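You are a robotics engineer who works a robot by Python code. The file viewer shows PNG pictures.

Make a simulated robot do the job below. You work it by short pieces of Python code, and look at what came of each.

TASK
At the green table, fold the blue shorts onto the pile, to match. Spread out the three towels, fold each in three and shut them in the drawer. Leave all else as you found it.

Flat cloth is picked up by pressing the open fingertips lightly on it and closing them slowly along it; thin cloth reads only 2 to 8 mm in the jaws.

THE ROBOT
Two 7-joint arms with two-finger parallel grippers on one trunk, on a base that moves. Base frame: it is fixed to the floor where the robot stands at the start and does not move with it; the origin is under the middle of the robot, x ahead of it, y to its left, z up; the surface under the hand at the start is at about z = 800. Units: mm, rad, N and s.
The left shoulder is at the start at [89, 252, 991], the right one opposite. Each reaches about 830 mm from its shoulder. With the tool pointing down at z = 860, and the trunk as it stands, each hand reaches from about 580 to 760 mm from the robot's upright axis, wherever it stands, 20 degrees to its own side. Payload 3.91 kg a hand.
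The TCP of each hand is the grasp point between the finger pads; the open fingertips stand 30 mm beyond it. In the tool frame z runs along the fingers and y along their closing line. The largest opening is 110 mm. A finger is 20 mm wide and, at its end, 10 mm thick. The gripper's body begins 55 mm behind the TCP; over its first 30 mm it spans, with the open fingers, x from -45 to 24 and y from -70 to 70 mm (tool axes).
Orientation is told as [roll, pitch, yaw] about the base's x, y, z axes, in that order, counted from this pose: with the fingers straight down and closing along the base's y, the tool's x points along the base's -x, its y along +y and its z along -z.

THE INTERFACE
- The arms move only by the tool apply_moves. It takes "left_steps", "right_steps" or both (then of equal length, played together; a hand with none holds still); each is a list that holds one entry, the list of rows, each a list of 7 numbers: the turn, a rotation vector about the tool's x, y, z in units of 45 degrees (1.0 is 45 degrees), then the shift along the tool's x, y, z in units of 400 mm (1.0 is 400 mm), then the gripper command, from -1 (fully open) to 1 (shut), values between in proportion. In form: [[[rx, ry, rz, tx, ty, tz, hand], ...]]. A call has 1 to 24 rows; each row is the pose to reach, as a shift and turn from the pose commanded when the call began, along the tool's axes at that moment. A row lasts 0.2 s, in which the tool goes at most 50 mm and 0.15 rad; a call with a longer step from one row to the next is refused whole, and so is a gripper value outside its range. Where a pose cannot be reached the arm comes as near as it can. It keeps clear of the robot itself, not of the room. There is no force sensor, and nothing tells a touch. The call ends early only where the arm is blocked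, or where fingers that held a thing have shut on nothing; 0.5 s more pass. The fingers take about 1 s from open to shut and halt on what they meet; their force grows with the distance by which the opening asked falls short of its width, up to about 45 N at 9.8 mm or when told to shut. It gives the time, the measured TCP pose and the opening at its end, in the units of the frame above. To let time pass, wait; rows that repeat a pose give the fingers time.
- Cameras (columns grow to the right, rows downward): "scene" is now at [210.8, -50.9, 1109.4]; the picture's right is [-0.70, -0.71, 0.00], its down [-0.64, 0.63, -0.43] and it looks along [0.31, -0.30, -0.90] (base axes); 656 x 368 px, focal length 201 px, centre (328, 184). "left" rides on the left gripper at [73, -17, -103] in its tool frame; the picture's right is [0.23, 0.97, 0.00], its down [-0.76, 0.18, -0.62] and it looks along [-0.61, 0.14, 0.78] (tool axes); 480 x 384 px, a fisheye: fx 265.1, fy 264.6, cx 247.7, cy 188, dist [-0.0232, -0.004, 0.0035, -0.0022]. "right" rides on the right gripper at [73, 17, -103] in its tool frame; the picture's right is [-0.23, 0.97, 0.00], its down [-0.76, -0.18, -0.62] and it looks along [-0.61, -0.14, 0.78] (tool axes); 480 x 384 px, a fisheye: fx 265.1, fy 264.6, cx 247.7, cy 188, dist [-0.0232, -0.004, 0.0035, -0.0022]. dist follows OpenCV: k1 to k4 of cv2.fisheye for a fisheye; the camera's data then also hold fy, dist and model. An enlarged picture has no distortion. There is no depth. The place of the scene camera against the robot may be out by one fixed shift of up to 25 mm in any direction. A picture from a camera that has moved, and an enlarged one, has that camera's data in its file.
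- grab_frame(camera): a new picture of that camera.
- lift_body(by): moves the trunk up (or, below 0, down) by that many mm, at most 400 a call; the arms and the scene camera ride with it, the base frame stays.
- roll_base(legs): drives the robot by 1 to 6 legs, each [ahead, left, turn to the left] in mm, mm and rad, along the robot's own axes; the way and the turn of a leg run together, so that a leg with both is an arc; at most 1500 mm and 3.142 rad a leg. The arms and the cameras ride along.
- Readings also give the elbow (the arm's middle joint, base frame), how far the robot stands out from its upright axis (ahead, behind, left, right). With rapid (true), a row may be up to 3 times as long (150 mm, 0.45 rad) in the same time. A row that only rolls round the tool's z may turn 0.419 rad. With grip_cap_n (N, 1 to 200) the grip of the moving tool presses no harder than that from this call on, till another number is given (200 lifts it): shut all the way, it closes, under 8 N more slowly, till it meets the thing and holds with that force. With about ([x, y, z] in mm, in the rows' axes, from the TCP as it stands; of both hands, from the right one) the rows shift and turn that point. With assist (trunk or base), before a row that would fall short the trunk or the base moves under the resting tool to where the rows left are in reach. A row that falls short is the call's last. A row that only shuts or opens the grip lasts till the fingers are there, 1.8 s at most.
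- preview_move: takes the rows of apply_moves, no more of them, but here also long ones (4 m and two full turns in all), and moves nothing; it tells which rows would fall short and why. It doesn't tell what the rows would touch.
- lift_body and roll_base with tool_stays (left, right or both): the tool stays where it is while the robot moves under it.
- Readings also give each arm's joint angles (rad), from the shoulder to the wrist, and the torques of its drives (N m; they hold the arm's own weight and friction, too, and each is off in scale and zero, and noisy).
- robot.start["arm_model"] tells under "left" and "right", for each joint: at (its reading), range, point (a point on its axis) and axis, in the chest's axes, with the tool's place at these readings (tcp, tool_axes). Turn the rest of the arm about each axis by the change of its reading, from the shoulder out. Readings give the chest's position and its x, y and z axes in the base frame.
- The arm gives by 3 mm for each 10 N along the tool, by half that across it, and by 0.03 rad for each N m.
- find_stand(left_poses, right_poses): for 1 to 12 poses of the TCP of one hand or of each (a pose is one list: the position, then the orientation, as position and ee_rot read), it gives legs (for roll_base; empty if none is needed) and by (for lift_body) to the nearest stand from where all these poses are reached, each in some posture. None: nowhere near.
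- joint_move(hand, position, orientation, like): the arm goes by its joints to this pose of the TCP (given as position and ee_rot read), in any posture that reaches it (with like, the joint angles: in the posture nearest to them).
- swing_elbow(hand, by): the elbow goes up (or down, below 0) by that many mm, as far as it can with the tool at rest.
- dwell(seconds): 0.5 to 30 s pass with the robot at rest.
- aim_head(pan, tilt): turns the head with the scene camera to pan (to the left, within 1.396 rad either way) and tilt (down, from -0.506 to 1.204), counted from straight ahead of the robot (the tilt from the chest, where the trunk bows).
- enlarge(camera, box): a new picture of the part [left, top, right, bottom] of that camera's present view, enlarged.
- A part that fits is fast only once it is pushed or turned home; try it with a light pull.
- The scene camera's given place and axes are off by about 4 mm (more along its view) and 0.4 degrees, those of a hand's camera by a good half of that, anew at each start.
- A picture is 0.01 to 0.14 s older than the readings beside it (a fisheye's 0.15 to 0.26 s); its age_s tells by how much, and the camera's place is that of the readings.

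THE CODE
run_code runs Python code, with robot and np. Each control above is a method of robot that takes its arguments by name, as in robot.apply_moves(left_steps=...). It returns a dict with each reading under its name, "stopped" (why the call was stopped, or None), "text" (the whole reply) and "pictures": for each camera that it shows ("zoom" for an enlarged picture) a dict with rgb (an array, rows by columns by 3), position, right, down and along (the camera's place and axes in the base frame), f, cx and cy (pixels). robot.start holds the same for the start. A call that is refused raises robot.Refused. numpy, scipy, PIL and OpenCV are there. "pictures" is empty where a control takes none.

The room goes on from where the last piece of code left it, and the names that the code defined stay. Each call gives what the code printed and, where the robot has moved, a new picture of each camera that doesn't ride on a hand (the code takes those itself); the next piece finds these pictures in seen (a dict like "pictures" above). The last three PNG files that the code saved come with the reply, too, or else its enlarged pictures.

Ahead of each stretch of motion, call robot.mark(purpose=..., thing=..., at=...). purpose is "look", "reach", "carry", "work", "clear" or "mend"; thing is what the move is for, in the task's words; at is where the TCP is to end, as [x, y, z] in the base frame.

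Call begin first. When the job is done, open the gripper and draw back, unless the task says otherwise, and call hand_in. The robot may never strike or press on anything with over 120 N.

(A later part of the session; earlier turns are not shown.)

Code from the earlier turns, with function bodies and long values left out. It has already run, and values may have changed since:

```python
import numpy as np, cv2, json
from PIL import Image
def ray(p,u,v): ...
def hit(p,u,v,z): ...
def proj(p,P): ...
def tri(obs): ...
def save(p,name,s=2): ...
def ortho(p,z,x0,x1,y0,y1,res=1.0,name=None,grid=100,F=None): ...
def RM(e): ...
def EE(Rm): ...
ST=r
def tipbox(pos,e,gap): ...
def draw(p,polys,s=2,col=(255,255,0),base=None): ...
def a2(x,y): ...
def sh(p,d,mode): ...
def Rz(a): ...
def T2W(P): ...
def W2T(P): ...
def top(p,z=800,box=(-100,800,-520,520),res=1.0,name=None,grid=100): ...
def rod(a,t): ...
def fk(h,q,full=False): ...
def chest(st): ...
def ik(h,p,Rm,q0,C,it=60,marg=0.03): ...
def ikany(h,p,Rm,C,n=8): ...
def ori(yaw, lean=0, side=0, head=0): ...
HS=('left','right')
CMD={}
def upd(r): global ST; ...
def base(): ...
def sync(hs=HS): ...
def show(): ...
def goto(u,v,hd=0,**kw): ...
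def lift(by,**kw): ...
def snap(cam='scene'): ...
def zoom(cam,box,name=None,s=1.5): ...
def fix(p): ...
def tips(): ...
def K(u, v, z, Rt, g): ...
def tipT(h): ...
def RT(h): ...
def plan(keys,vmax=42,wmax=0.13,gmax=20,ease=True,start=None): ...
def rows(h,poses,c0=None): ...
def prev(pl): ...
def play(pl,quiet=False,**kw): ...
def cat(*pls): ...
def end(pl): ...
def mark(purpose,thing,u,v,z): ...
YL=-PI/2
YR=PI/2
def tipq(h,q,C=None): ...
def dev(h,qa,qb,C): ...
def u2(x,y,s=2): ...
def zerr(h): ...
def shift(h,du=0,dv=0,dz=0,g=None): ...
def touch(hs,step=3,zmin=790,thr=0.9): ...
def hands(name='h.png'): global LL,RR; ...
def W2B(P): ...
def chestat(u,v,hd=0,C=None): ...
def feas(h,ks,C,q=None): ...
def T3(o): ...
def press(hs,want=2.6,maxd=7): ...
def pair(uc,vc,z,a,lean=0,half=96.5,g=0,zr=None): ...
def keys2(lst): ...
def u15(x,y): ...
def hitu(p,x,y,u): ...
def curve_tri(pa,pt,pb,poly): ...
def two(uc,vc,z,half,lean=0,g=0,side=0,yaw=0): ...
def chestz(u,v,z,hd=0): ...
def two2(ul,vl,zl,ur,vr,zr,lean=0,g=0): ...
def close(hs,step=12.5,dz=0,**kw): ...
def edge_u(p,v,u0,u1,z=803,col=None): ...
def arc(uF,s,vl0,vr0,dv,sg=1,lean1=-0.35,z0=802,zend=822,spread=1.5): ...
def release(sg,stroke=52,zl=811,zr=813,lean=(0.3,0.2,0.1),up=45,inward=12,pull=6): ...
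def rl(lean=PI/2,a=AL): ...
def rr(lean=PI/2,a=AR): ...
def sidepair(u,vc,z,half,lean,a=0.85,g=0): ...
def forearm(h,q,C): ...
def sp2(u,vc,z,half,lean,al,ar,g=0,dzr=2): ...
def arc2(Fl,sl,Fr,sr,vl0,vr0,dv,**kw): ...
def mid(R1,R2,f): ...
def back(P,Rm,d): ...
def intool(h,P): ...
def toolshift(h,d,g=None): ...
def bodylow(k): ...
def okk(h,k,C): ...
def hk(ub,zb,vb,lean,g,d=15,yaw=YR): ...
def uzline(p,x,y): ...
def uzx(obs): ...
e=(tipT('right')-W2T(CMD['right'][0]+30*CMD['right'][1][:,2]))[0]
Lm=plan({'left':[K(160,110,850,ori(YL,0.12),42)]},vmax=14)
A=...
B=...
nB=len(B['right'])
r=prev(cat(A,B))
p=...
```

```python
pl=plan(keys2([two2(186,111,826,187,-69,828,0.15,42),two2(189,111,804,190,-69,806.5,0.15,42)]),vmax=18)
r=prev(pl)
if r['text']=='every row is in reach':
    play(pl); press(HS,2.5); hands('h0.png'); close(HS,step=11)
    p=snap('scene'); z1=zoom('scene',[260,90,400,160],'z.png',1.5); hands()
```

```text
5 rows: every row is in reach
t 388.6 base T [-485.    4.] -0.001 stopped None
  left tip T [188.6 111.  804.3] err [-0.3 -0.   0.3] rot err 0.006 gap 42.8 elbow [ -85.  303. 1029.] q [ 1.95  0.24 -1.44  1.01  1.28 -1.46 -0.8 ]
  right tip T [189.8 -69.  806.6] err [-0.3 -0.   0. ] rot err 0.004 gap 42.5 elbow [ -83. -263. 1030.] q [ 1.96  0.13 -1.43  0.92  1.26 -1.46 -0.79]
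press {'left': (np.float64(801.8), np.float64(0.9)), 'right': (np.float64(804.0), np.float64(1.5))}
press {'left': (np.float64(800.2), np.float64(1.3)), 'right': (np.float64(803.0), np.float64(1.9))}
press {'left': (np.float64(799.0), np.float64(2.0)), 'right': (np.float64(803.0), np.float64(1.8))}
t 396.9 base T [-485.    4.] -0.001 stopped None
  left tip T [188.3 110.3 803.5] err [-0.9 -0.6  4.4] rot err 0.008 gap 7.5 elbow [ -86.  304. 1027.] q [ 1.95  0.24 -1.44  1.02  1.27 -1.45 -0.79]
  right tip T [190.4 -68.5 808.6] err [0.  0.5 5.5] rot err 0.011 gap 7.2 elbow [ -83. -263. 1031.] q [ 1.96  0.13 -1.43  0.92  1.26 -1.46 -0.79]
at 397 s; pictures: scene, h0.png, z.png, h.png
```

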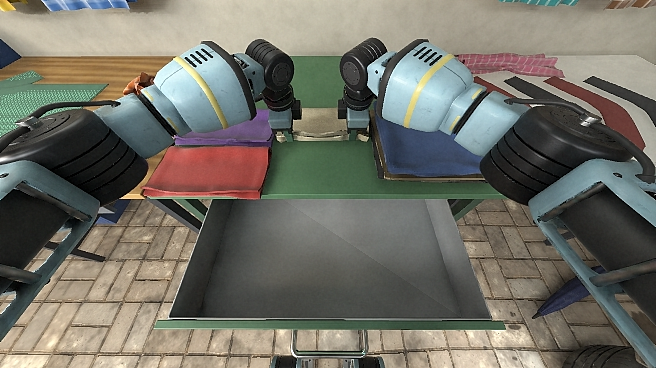

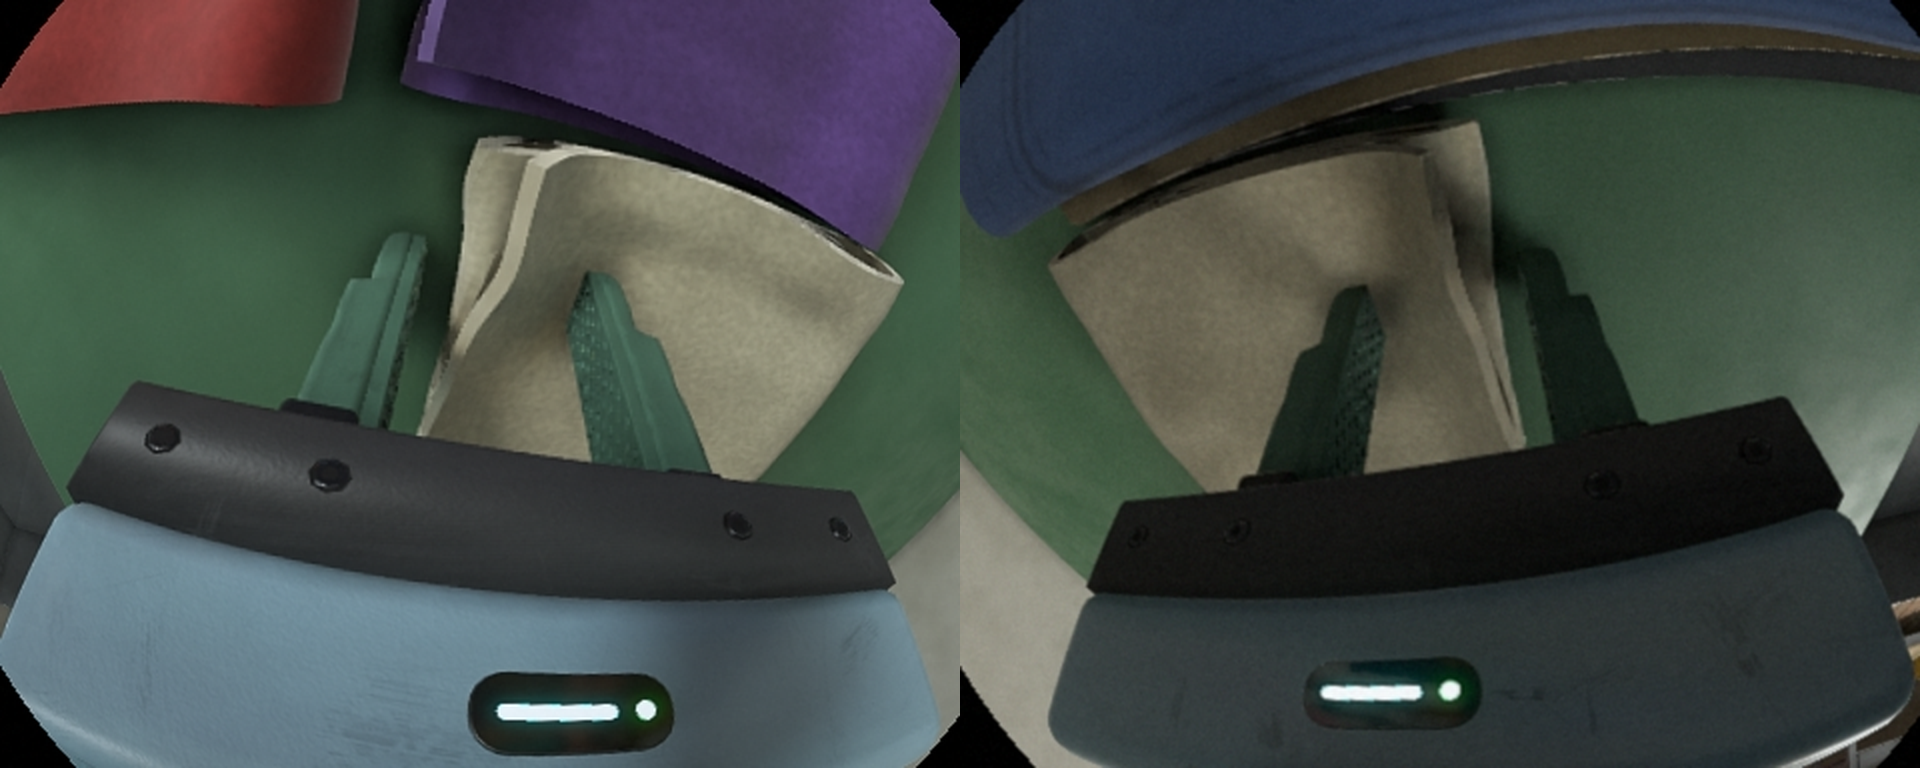

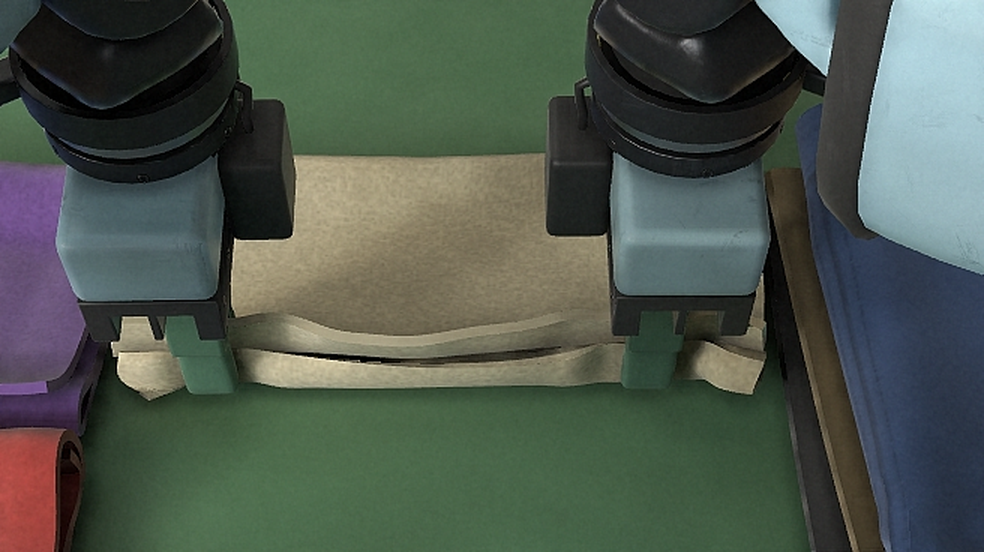

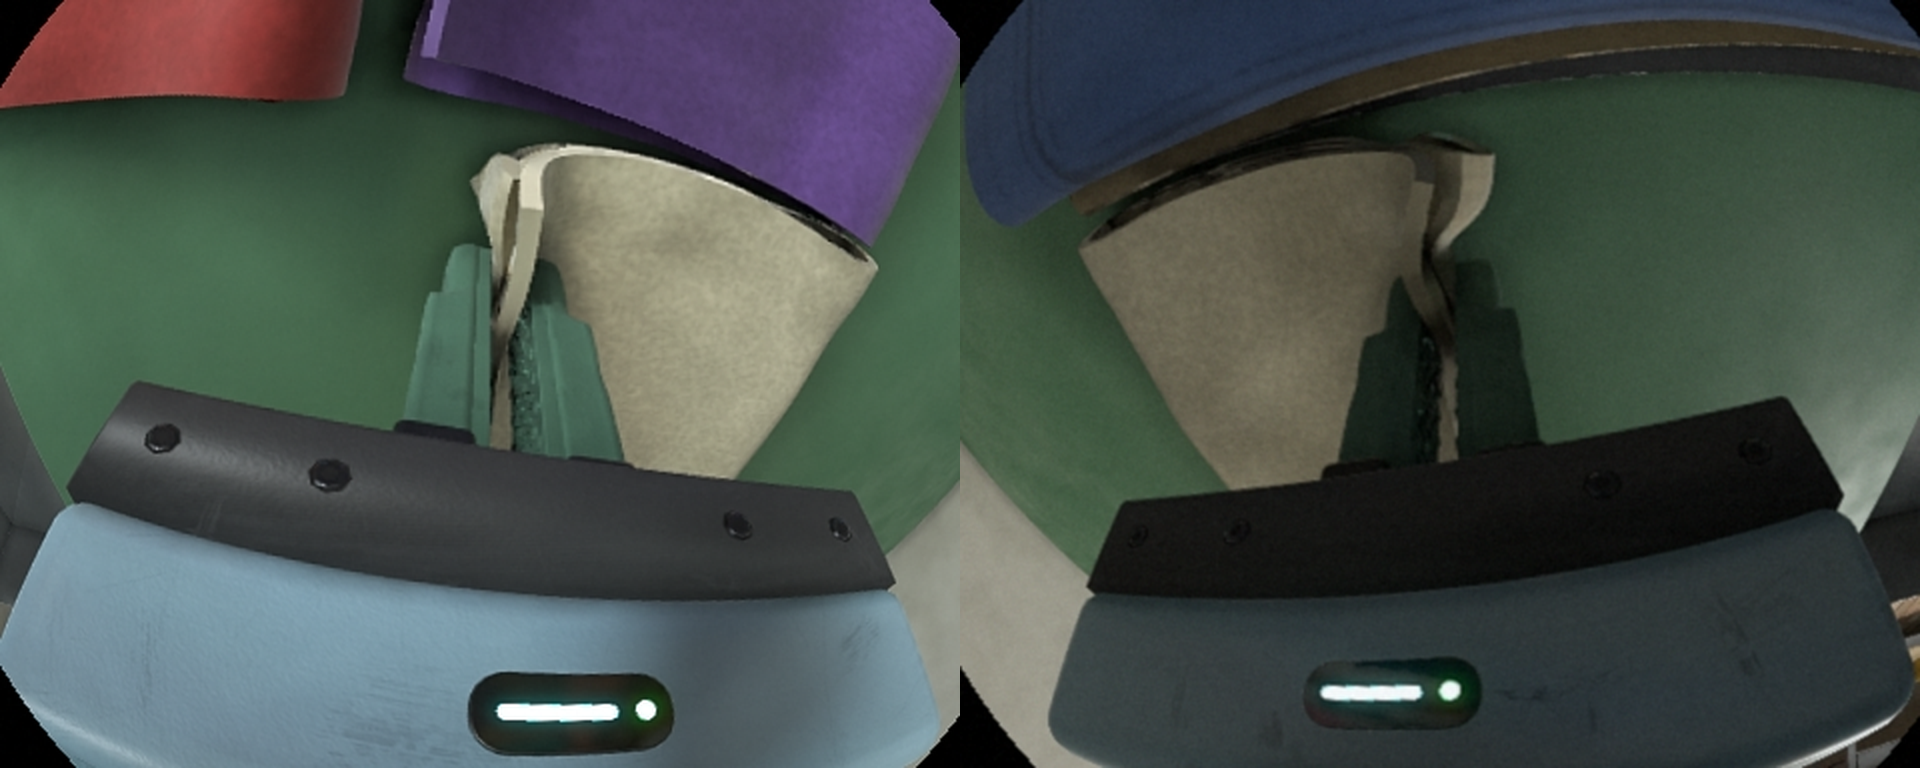

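```python
def tw(u,vc,z,lean,g=0,half=90.5,dzr=3): return two2(u,vc+half,z,u,vc-half,z+dzr,lean,g)
mark('carry','cream towel (into the drawer)',-175,-152,690)
A=plan(keys2([tw(178,21,830,0.17),tw(130,21,900,0.2),tw(40,18,965,0.2),tw(-35,-40,975,0.15),tw(-55,-150,950,0.1)]),vmax=30)
Bk=[tw(-50,-152,860,0.1),tw(-52,-152,812,0.12),tw(-85,-152,780,0.16),tw(-140,-152,722,0.22),tw(-178,-152,690,0.25)]
B=plan(keys2(Bk),start=end(A),vmax=26)
r=prev(A); r2=prev(cat(A,B))
if r['text']=='every row is in reach':
    play(A)
    p=snap('scene'); save(p,'s.png'); hands()
```

```text
17 rows: every row is in reach
31 rows: right hand would fall short: row 23, 24 (row 23: joint 4 at its end (1 is at the shoulder); short by 12.0 mm and 0.017 rad; the last pose is in reach with the trunk moved by 50.0 mm; with assist the robot looks for a place from which the rows are in reach)
t 400.8 base T [-485.    4.] -0.001 stopped None
  left tip T [-54.7 -60.2 949.9] err [ 0.3 -0.8 -0.2] rot err 0.003 gap 6.8 elbow [ -82.  246. 1134.] q [ 2.27  0.07 -1.46  1.7   1.64 -1.68  0.07]
  right tip T [ -55.2 -240.3  952.8] err [-0.2  0.1 -0.2] rot err 0.003 gap 6.8 elbow [-207. -512. 1103.] q [ 2.2   0.99 -1.36  2.18  1.68 -1.74 -0.37]
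at 402 s; pictures: scene, s.png, h.png
```

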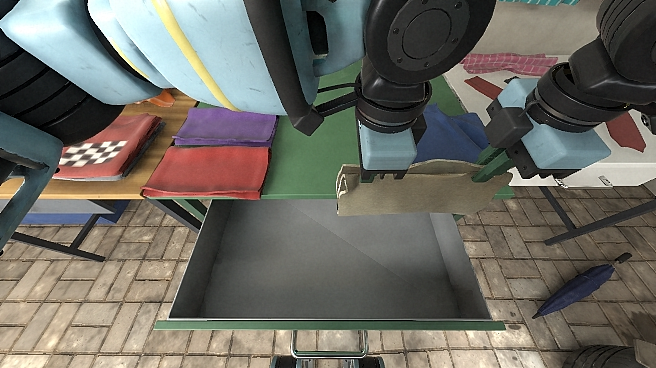

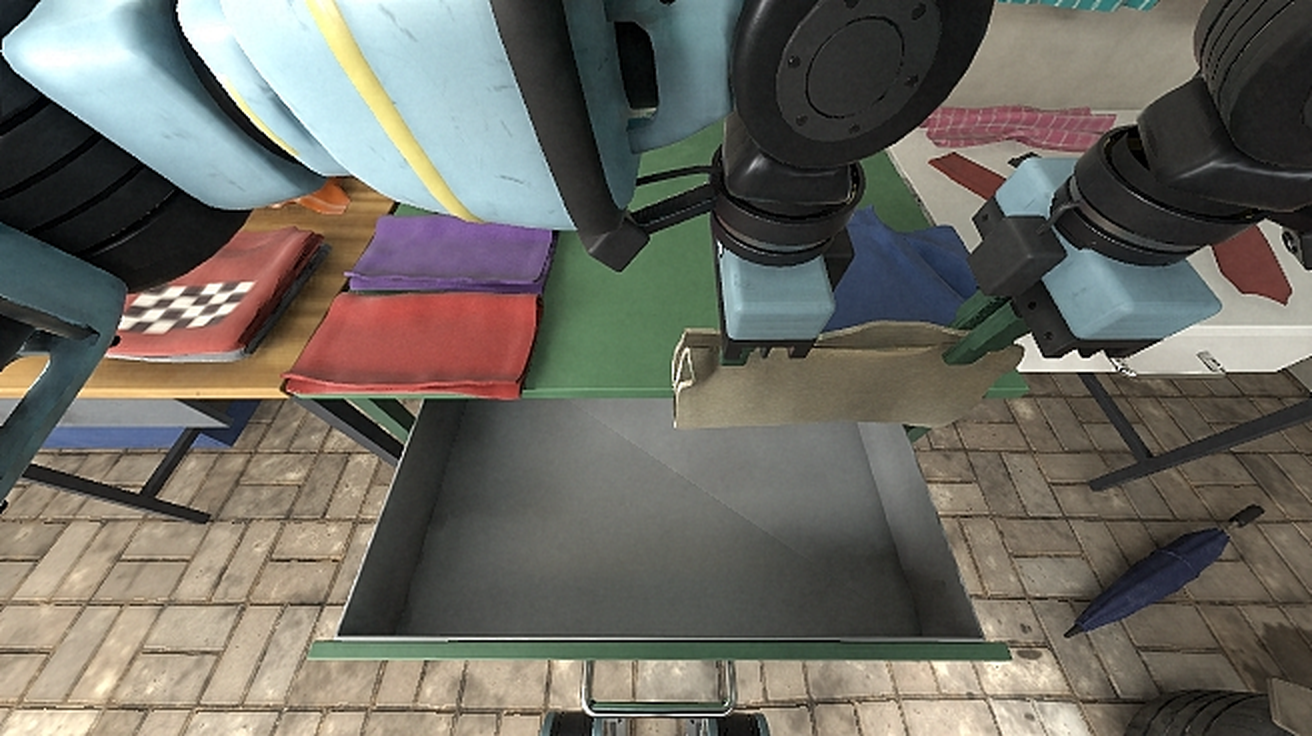

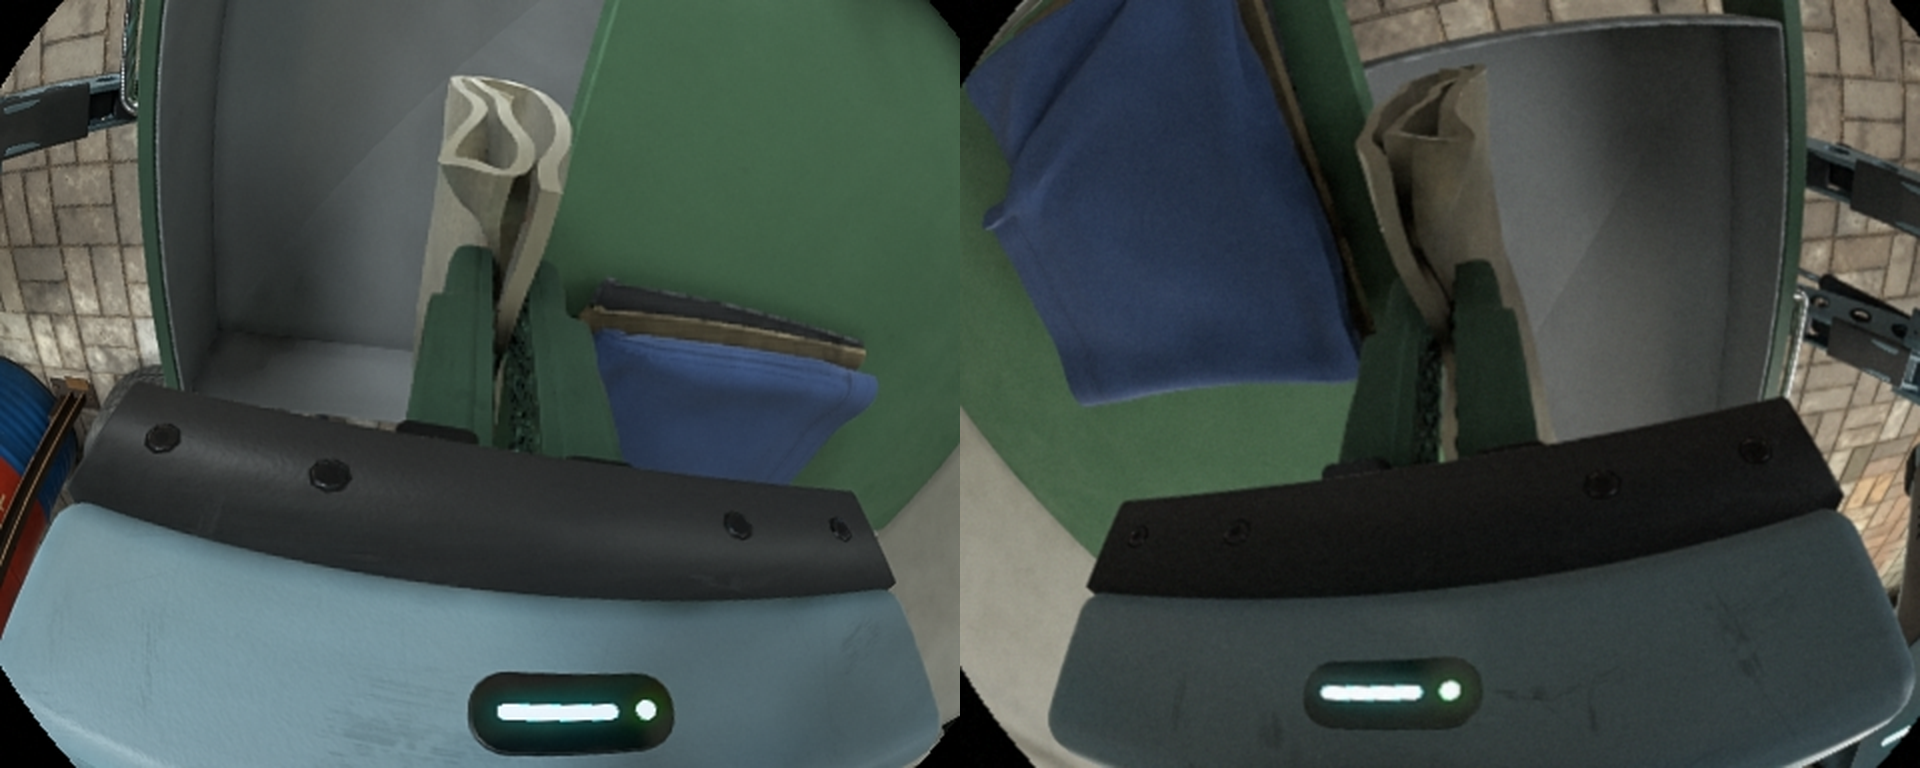

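```python
for uu in (-55,-45,-35): print(uu,[hitu(p,*u2(x,y),uu) for x,y in [(675,428),(800,422),(935,421)]])
print(T3([(p,*u2(676,427)),(LL,*u2(452,78))]))
def laydrawer(vc,zf,u0=-52,ue=-172,du=0,dv=0,L=138):
    f=lambda u,z,l,g=0,half=90.5: tw(u+du,vc+dv,z,l,g,half)
    lay=[f(u0+2,zf+L+45,0.1),f(u0,zf+L+4,0.12),f(u0-22,zf+L-16,0.15),f(u0-75,zf+L-72,0.22),f(ue+14,zf+36,0.28),f(ue,zf+22,0.28)]
    rel=[f(ue-4,zf+21,0.22,0),f(ue-12,zf+21,0.12,28),f(ue-40,zf+20,0.04,26),f(ue-42,zf+60,0.0,26),f(ue-25,zf+125,-0.05,36)]
    return lay,rel
for bu in (-550,-575):
    du=-485-bu
    lay,rel=laydrawer(-152,668,du=du)
    B=plan(keys2([tw(-55+du,-150,950,0.1)]+lay+rel),vmax=40); print(bu); prev(B)
```

```text
-55 [array([-55., -21., 806.]), array([ -55., -156.,  821.]), array([ -55., -301.,  822.])]
-45 [array([-45., -22., 785.]), array([ -45., -164.,  800.]), array([ -45., -316.,  802.])]
-35 [array([-35., -23., 764.]), array([ -35., -172.,  780.]), array([ -35., -331.,  782.])]
(array([-73.3, -17.1, 845.3]), [3.2, 3.2])
-550
17 rows: every row is in reach
-575
17 rows: every row is in reach
at 402 s; pictures: scene
```

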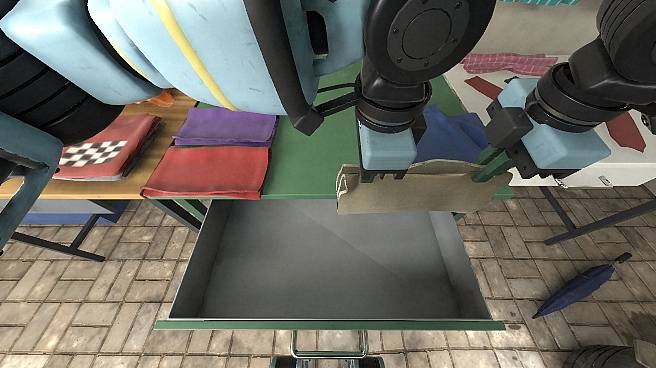

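```python
goto(-556,4,tool_stays='both'); sync(); CMD['left'][2]=CMD['right'][2]=0.; show()
lay,rel=laydrawer(-143,668)
B=plan(keys2(lay),vmax=26)
r=prev(B)
if r['text']=='every row is in reach':
    play(B)
    p=snap('scene'); save(p,'s.png'); z1=zoom('scene',[300,170,520,310],'z.png',1.5); hands()
```

```text
leg [-71.   0.] 0.001 took 3.3 None
t 404.1 base T [-558.    3.] 0.001 stopped None
  left tip T [-55.1 -60.  949.8] err [0. 0. 0.] rot err 0.0 gap 6.8 elbow [-153.  237. 1128.] q [ 2.25  0.04 -1.47  1.44  1.59 -1.68 -0.16]
  right tip T [ -54.8 -240.6  953.2] err [0. 0. 0.] rot err 0.0 gap 6.8 elbow [-250. -487. 1104.] q [ 2.2   0.88 -1.39  1.92  1.62 -1.73 -0.54]
14 rows: every row is in reach
t 407.4 base T [-557.    3.] 0.001 stopped None
  left tip T [-170.5  -52.5  691.8] err [2. 0. 2.] rot err 0.015 gap 6.8 elbow [-164.  239.  983.] q [ 1.85  0.04 -1.88  1.84  0.96 -1.43  0.36]
  right tip T [-170.8 -232.9  695.5] err [1.7 0.5 2.7] rot err 0.016 gap 6.8 elbow [-312. -520.  988.] q [ 1.65  1.03 -1.71  2.33  0.74 -1.31 -0.13]
at 408 s; pictures: scene, s.png, z.png, h.png
```

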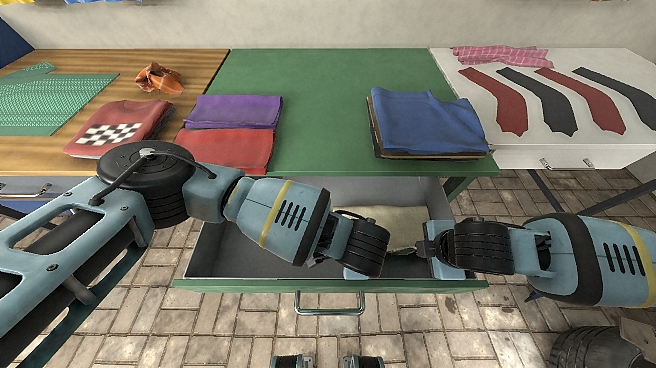

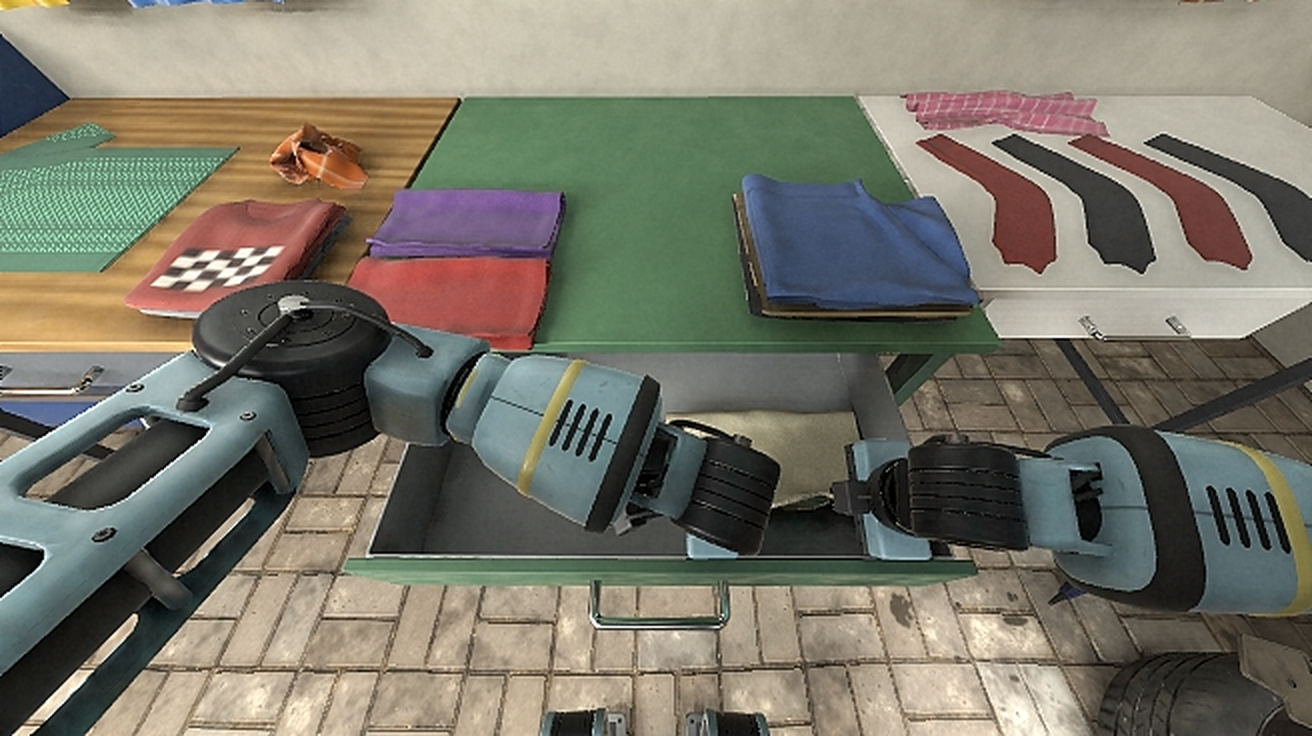

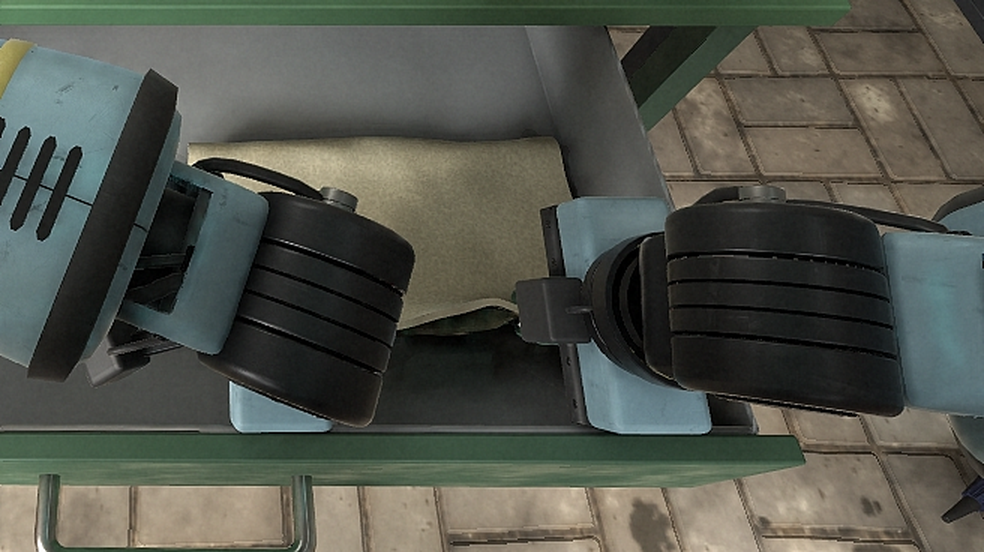

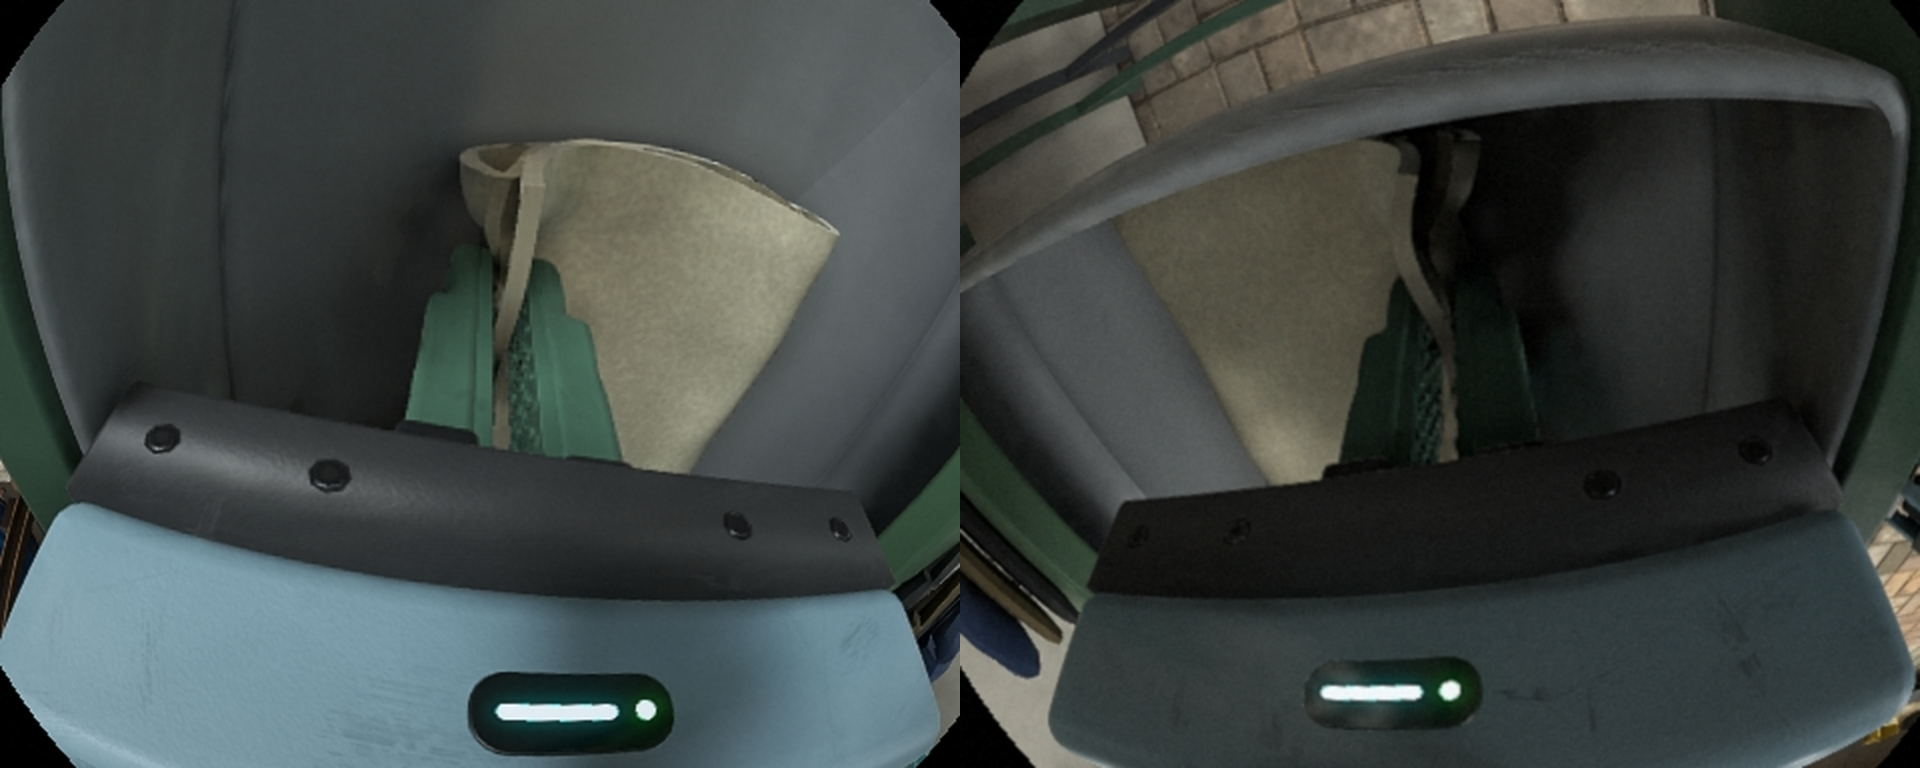

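```python
mark('clear','cream towel',-180,-143,810)
f=lambda u,z,l,g=0,vc=-143: tw(u,vc,z,l,g,90.5,dzr=2)
R_=plan(keys2([f(-172,692,0.16),f(-175,691,0.05,8),f(-181,691,-0.02,26),f(-203,691,-0.06,24),f(-203,725,-0.06,24),f(-190,810,-0.04,34)]),vmax=20,wmax=0.1,gmax=14)
r=prev(R_)
if r['text']=='every row is in reach':
    play(R_)
    p=snap('scene'); save(p,'s.png'); z1=zoom('scene',[300,170,520,310],'z.png',1.5); hands()
```

```text
12 rows: every row is in reach
t 410.3 base T [-558.    3.] 0.001 stopped None
  left tip T [-190.6  -52.9  810.6] err [-0.6 -0.3  0.6] rot err 0.003 gap 34.0 elbow [-153.  255. 1037.] q [ 1.99  0.09 -1.61  1.85  1.48 -1.55  0.19]
  right tip T [-190.5 -234.1  812.7] err [-0.3 -0.6  0.7] rot err 0.006 gap 34.0 elbow [-292. -522. 1047.] q [ 1.95  1.04 -1.55  2.33  1.47 -1.55 -0.28]
at 410 s; pictures: scene, s.png, z.png, h.png
```

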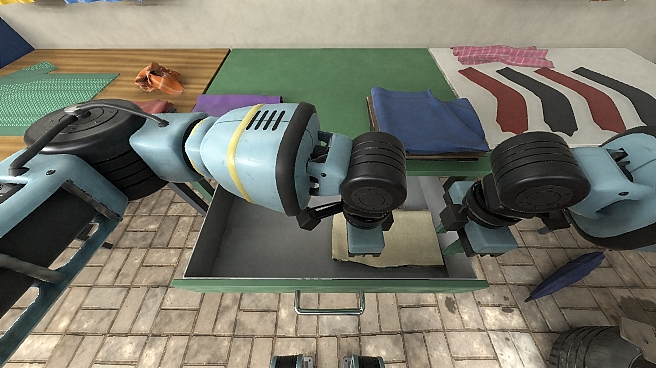

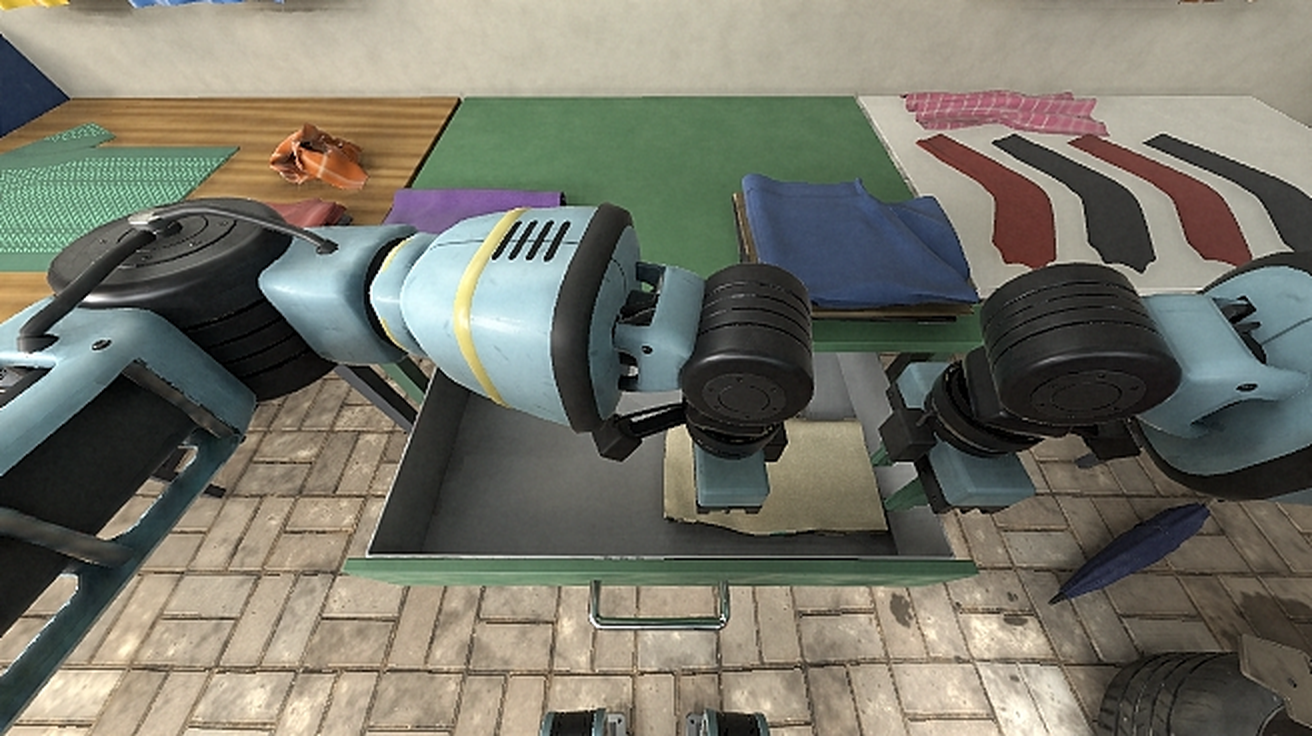

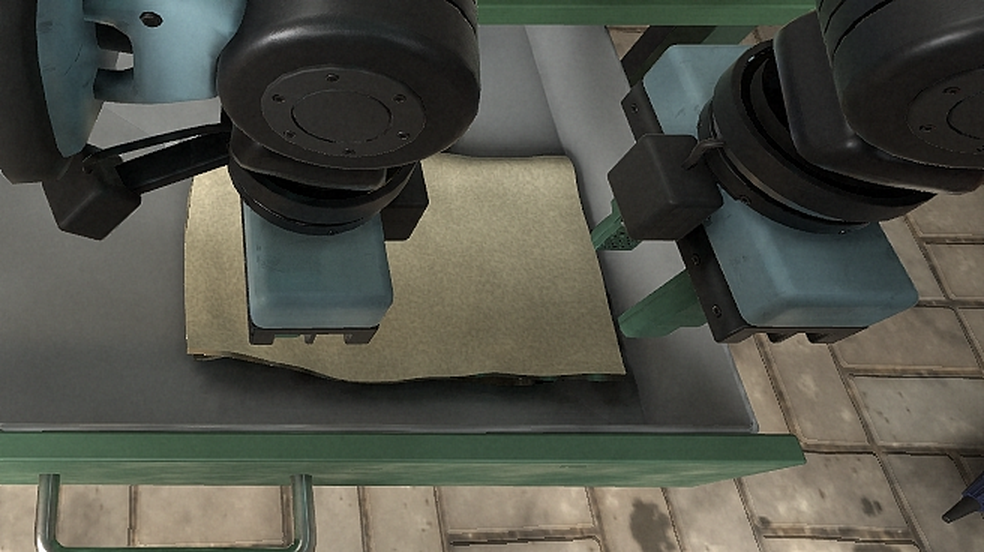

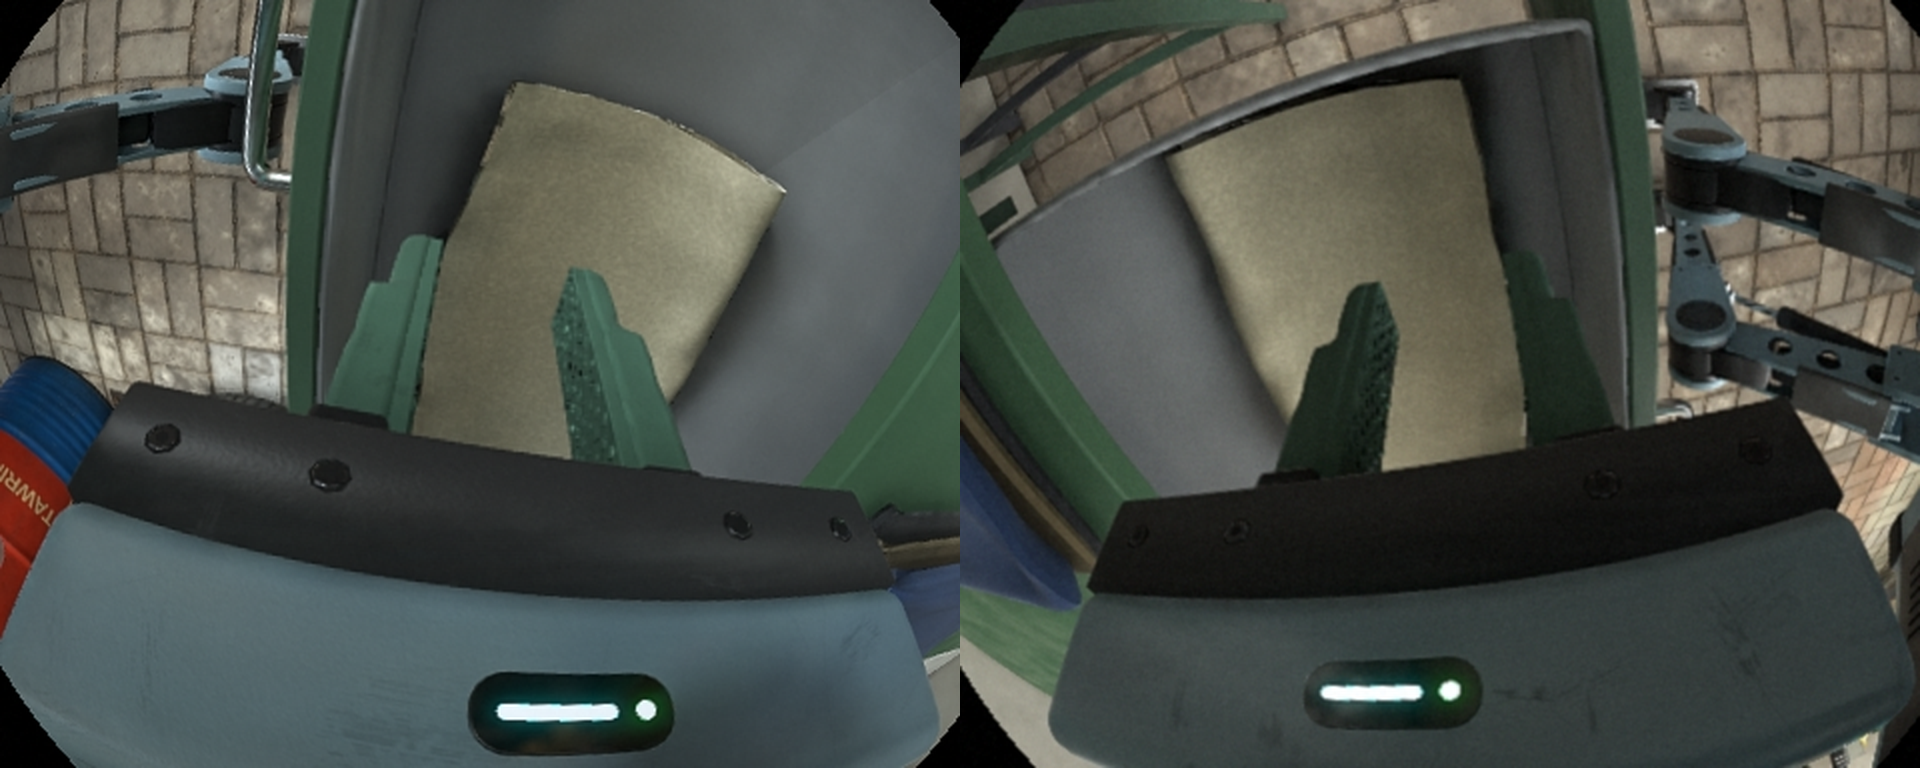

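```python
print([W2T(hit(LL,*u2(x,y),680)).round(0) for x,y in [(515,83),(785,192)]],[W2T(hit(RR,*u2(x-960,y),683)).round(0) for x,y in [(1460,80),(1168,157)]])
b0=W2T([*base()[:2],0])
def laydrawer(vc,zf,u0=-50,ue=-168,du=0,dv=0,L=138,le=0.12):
    f=lambda u,z,l,g=0,half=90.5: tw(u+du,vc+dv,z,l,g,half,dzr=2)
    lay=[f(u0+2,zf+L+45,0.1),f(u0,zf+L+4,0.12),f(u0-22,zf+L-16,0.14),f(u0-75,zf+L-72,0.18),f(ue+14,zf+38,le+.03),f(ue,zf+24,le)]
    rel=[f(ue-4,zf+23,0.05,8),f(ue-10,zf+23,-0.02,26),f(ue-33,zf+23,-0.06,24),f(ue-33,zf+57,-0.06,24),f(ue-20,815,-0.04,34)]
    return lay,rel
for bu,bv in [(-500,180),(-490,170),(-510,200),(-500,150)]:
    du=b0[0]-bu; dv=b0[1]-bv
    lay,rel=laydrawer(142,668,du=du,dv=dv); lay2,rel2=laydrawer(142,684,du=du,dv=dv)
    ks=[tw(-20+du,298+dv,860,.15,42),tw(3+du,298+dv,804,.15,42),tw(-50+du,200+dv,950,.1)]+lay+rel
    print(bu,bv); prev(plan(keys2(ks),vmax=45))
    ks=[tw(100+du,298+dv,860,.15,42),tw(172+du,298+dv,802,.17,42),tw(100+du,298+dv,900,.2),tw(-50+du,200+dv,950,.1)]+lay2+rel2
    pl=plan(keys2(ks),vmax=45); prev(pl)
    prev({'left':[ks[0][0],ks[1][0]],'right':[ks[0][1],ks[1][1]]})
```

```text
[array([-197.,   -6.,  680.]), array([-39., -15., 680.])] [array([-209., -279.,  683.]), array([ -52., -290.,  683.])]
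-500 180
26 rows: every row is in reach
31 rows: every row is in reach
2 rows: every row is in reach
-490 170
26 rows: every row is in reach
31 rows: every row is in reach
2 rows: every row is in reach
-510 200
26 rows: every row is in reach
30 rows: every row is in reach
2 rows: every row is in reach
-500 150
27 rows: every row is in reach
31 rows: every row is in reach
2 rows: right hand would fall short: row 2 (row 2: the arm would meet the robot's body; short by 13.0 mm and 0.0 rad; the last pose is in reach with the trunk moved by -100.0 mm; with assist the robot looks for a place from which the rows are in reach)
at 410 s; pictures: scene
```

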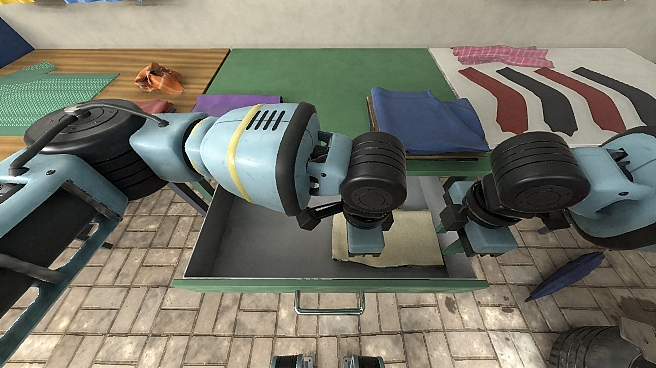

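```python
mark('reach','red towel (folded)',3,298,803)
goto(-500,185); sync(); CMD['left'][2]=CMD['right'][2]=34.; show()
A=plan(keys2([tw(-85,190,845,0.08,40),tw(-22,298,852,.15,42)]))
r=prev(A)
if r['text']=='every row is in reach':
    play(A)
    p=snap('scene'); hands()
    top(LL,808,(-60,180,300,500),res=0.4,name='a.png',grid=20); top(RR,810,(-60,180,100,300),res=0.4,name='b.png',grid=20)
    Image.fromarray(np.hstack([np.array(Image.open('a.png')),np.array(Image.open('b.png'))])).save('ab.png'); save(p,'s.png'); hands()
```

```text
leg [ 58. 182.] -0.001 took 2.5 None
t 412.8 base T [-499.  182.] -0.002 stopped None
  left tip T [-132.3  129.4  810.3] err [0. 0. 0.] rot err 0.0 gap 34.0 elbow [ -94.  437. 1037.] q [ 1.99  0.09 -1.61  1.85  1.48 -1.55  0.19]
  right tip T [-132.2  -51.5  812.2] err [0. 0. 0.] rot err 0.0 gap 34.0 elbow [-234. -340. 1046.] q [ 1.94  1.04 -1.55  2.34  1.45 -1.55 -0.27]
9 rows: every row is in reach
t 415.3 base T [-499.  183.] -0.002 stopped None
  left tip T [-22.  388.6 851.8] err [ 0.2  0.1 -0.2] rot err 0.007 gap 43.0 elbow [-185.  668. 1073.] q [ 2.09  0.86 -1.57  2.09  1.41 -1.51 -0.34]
  right tip T [-22.  207.6 855.5] err [0.1 0.  0.5] rot err 0.004 gap 43.0 elbow [ -94.  -98. 1062.] q [ 2.06  0.18 -1.52  1.72  1.38 -1.61 -0.04]
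at 415 s; pictures: scene, ab.png, s.png, h.png
```

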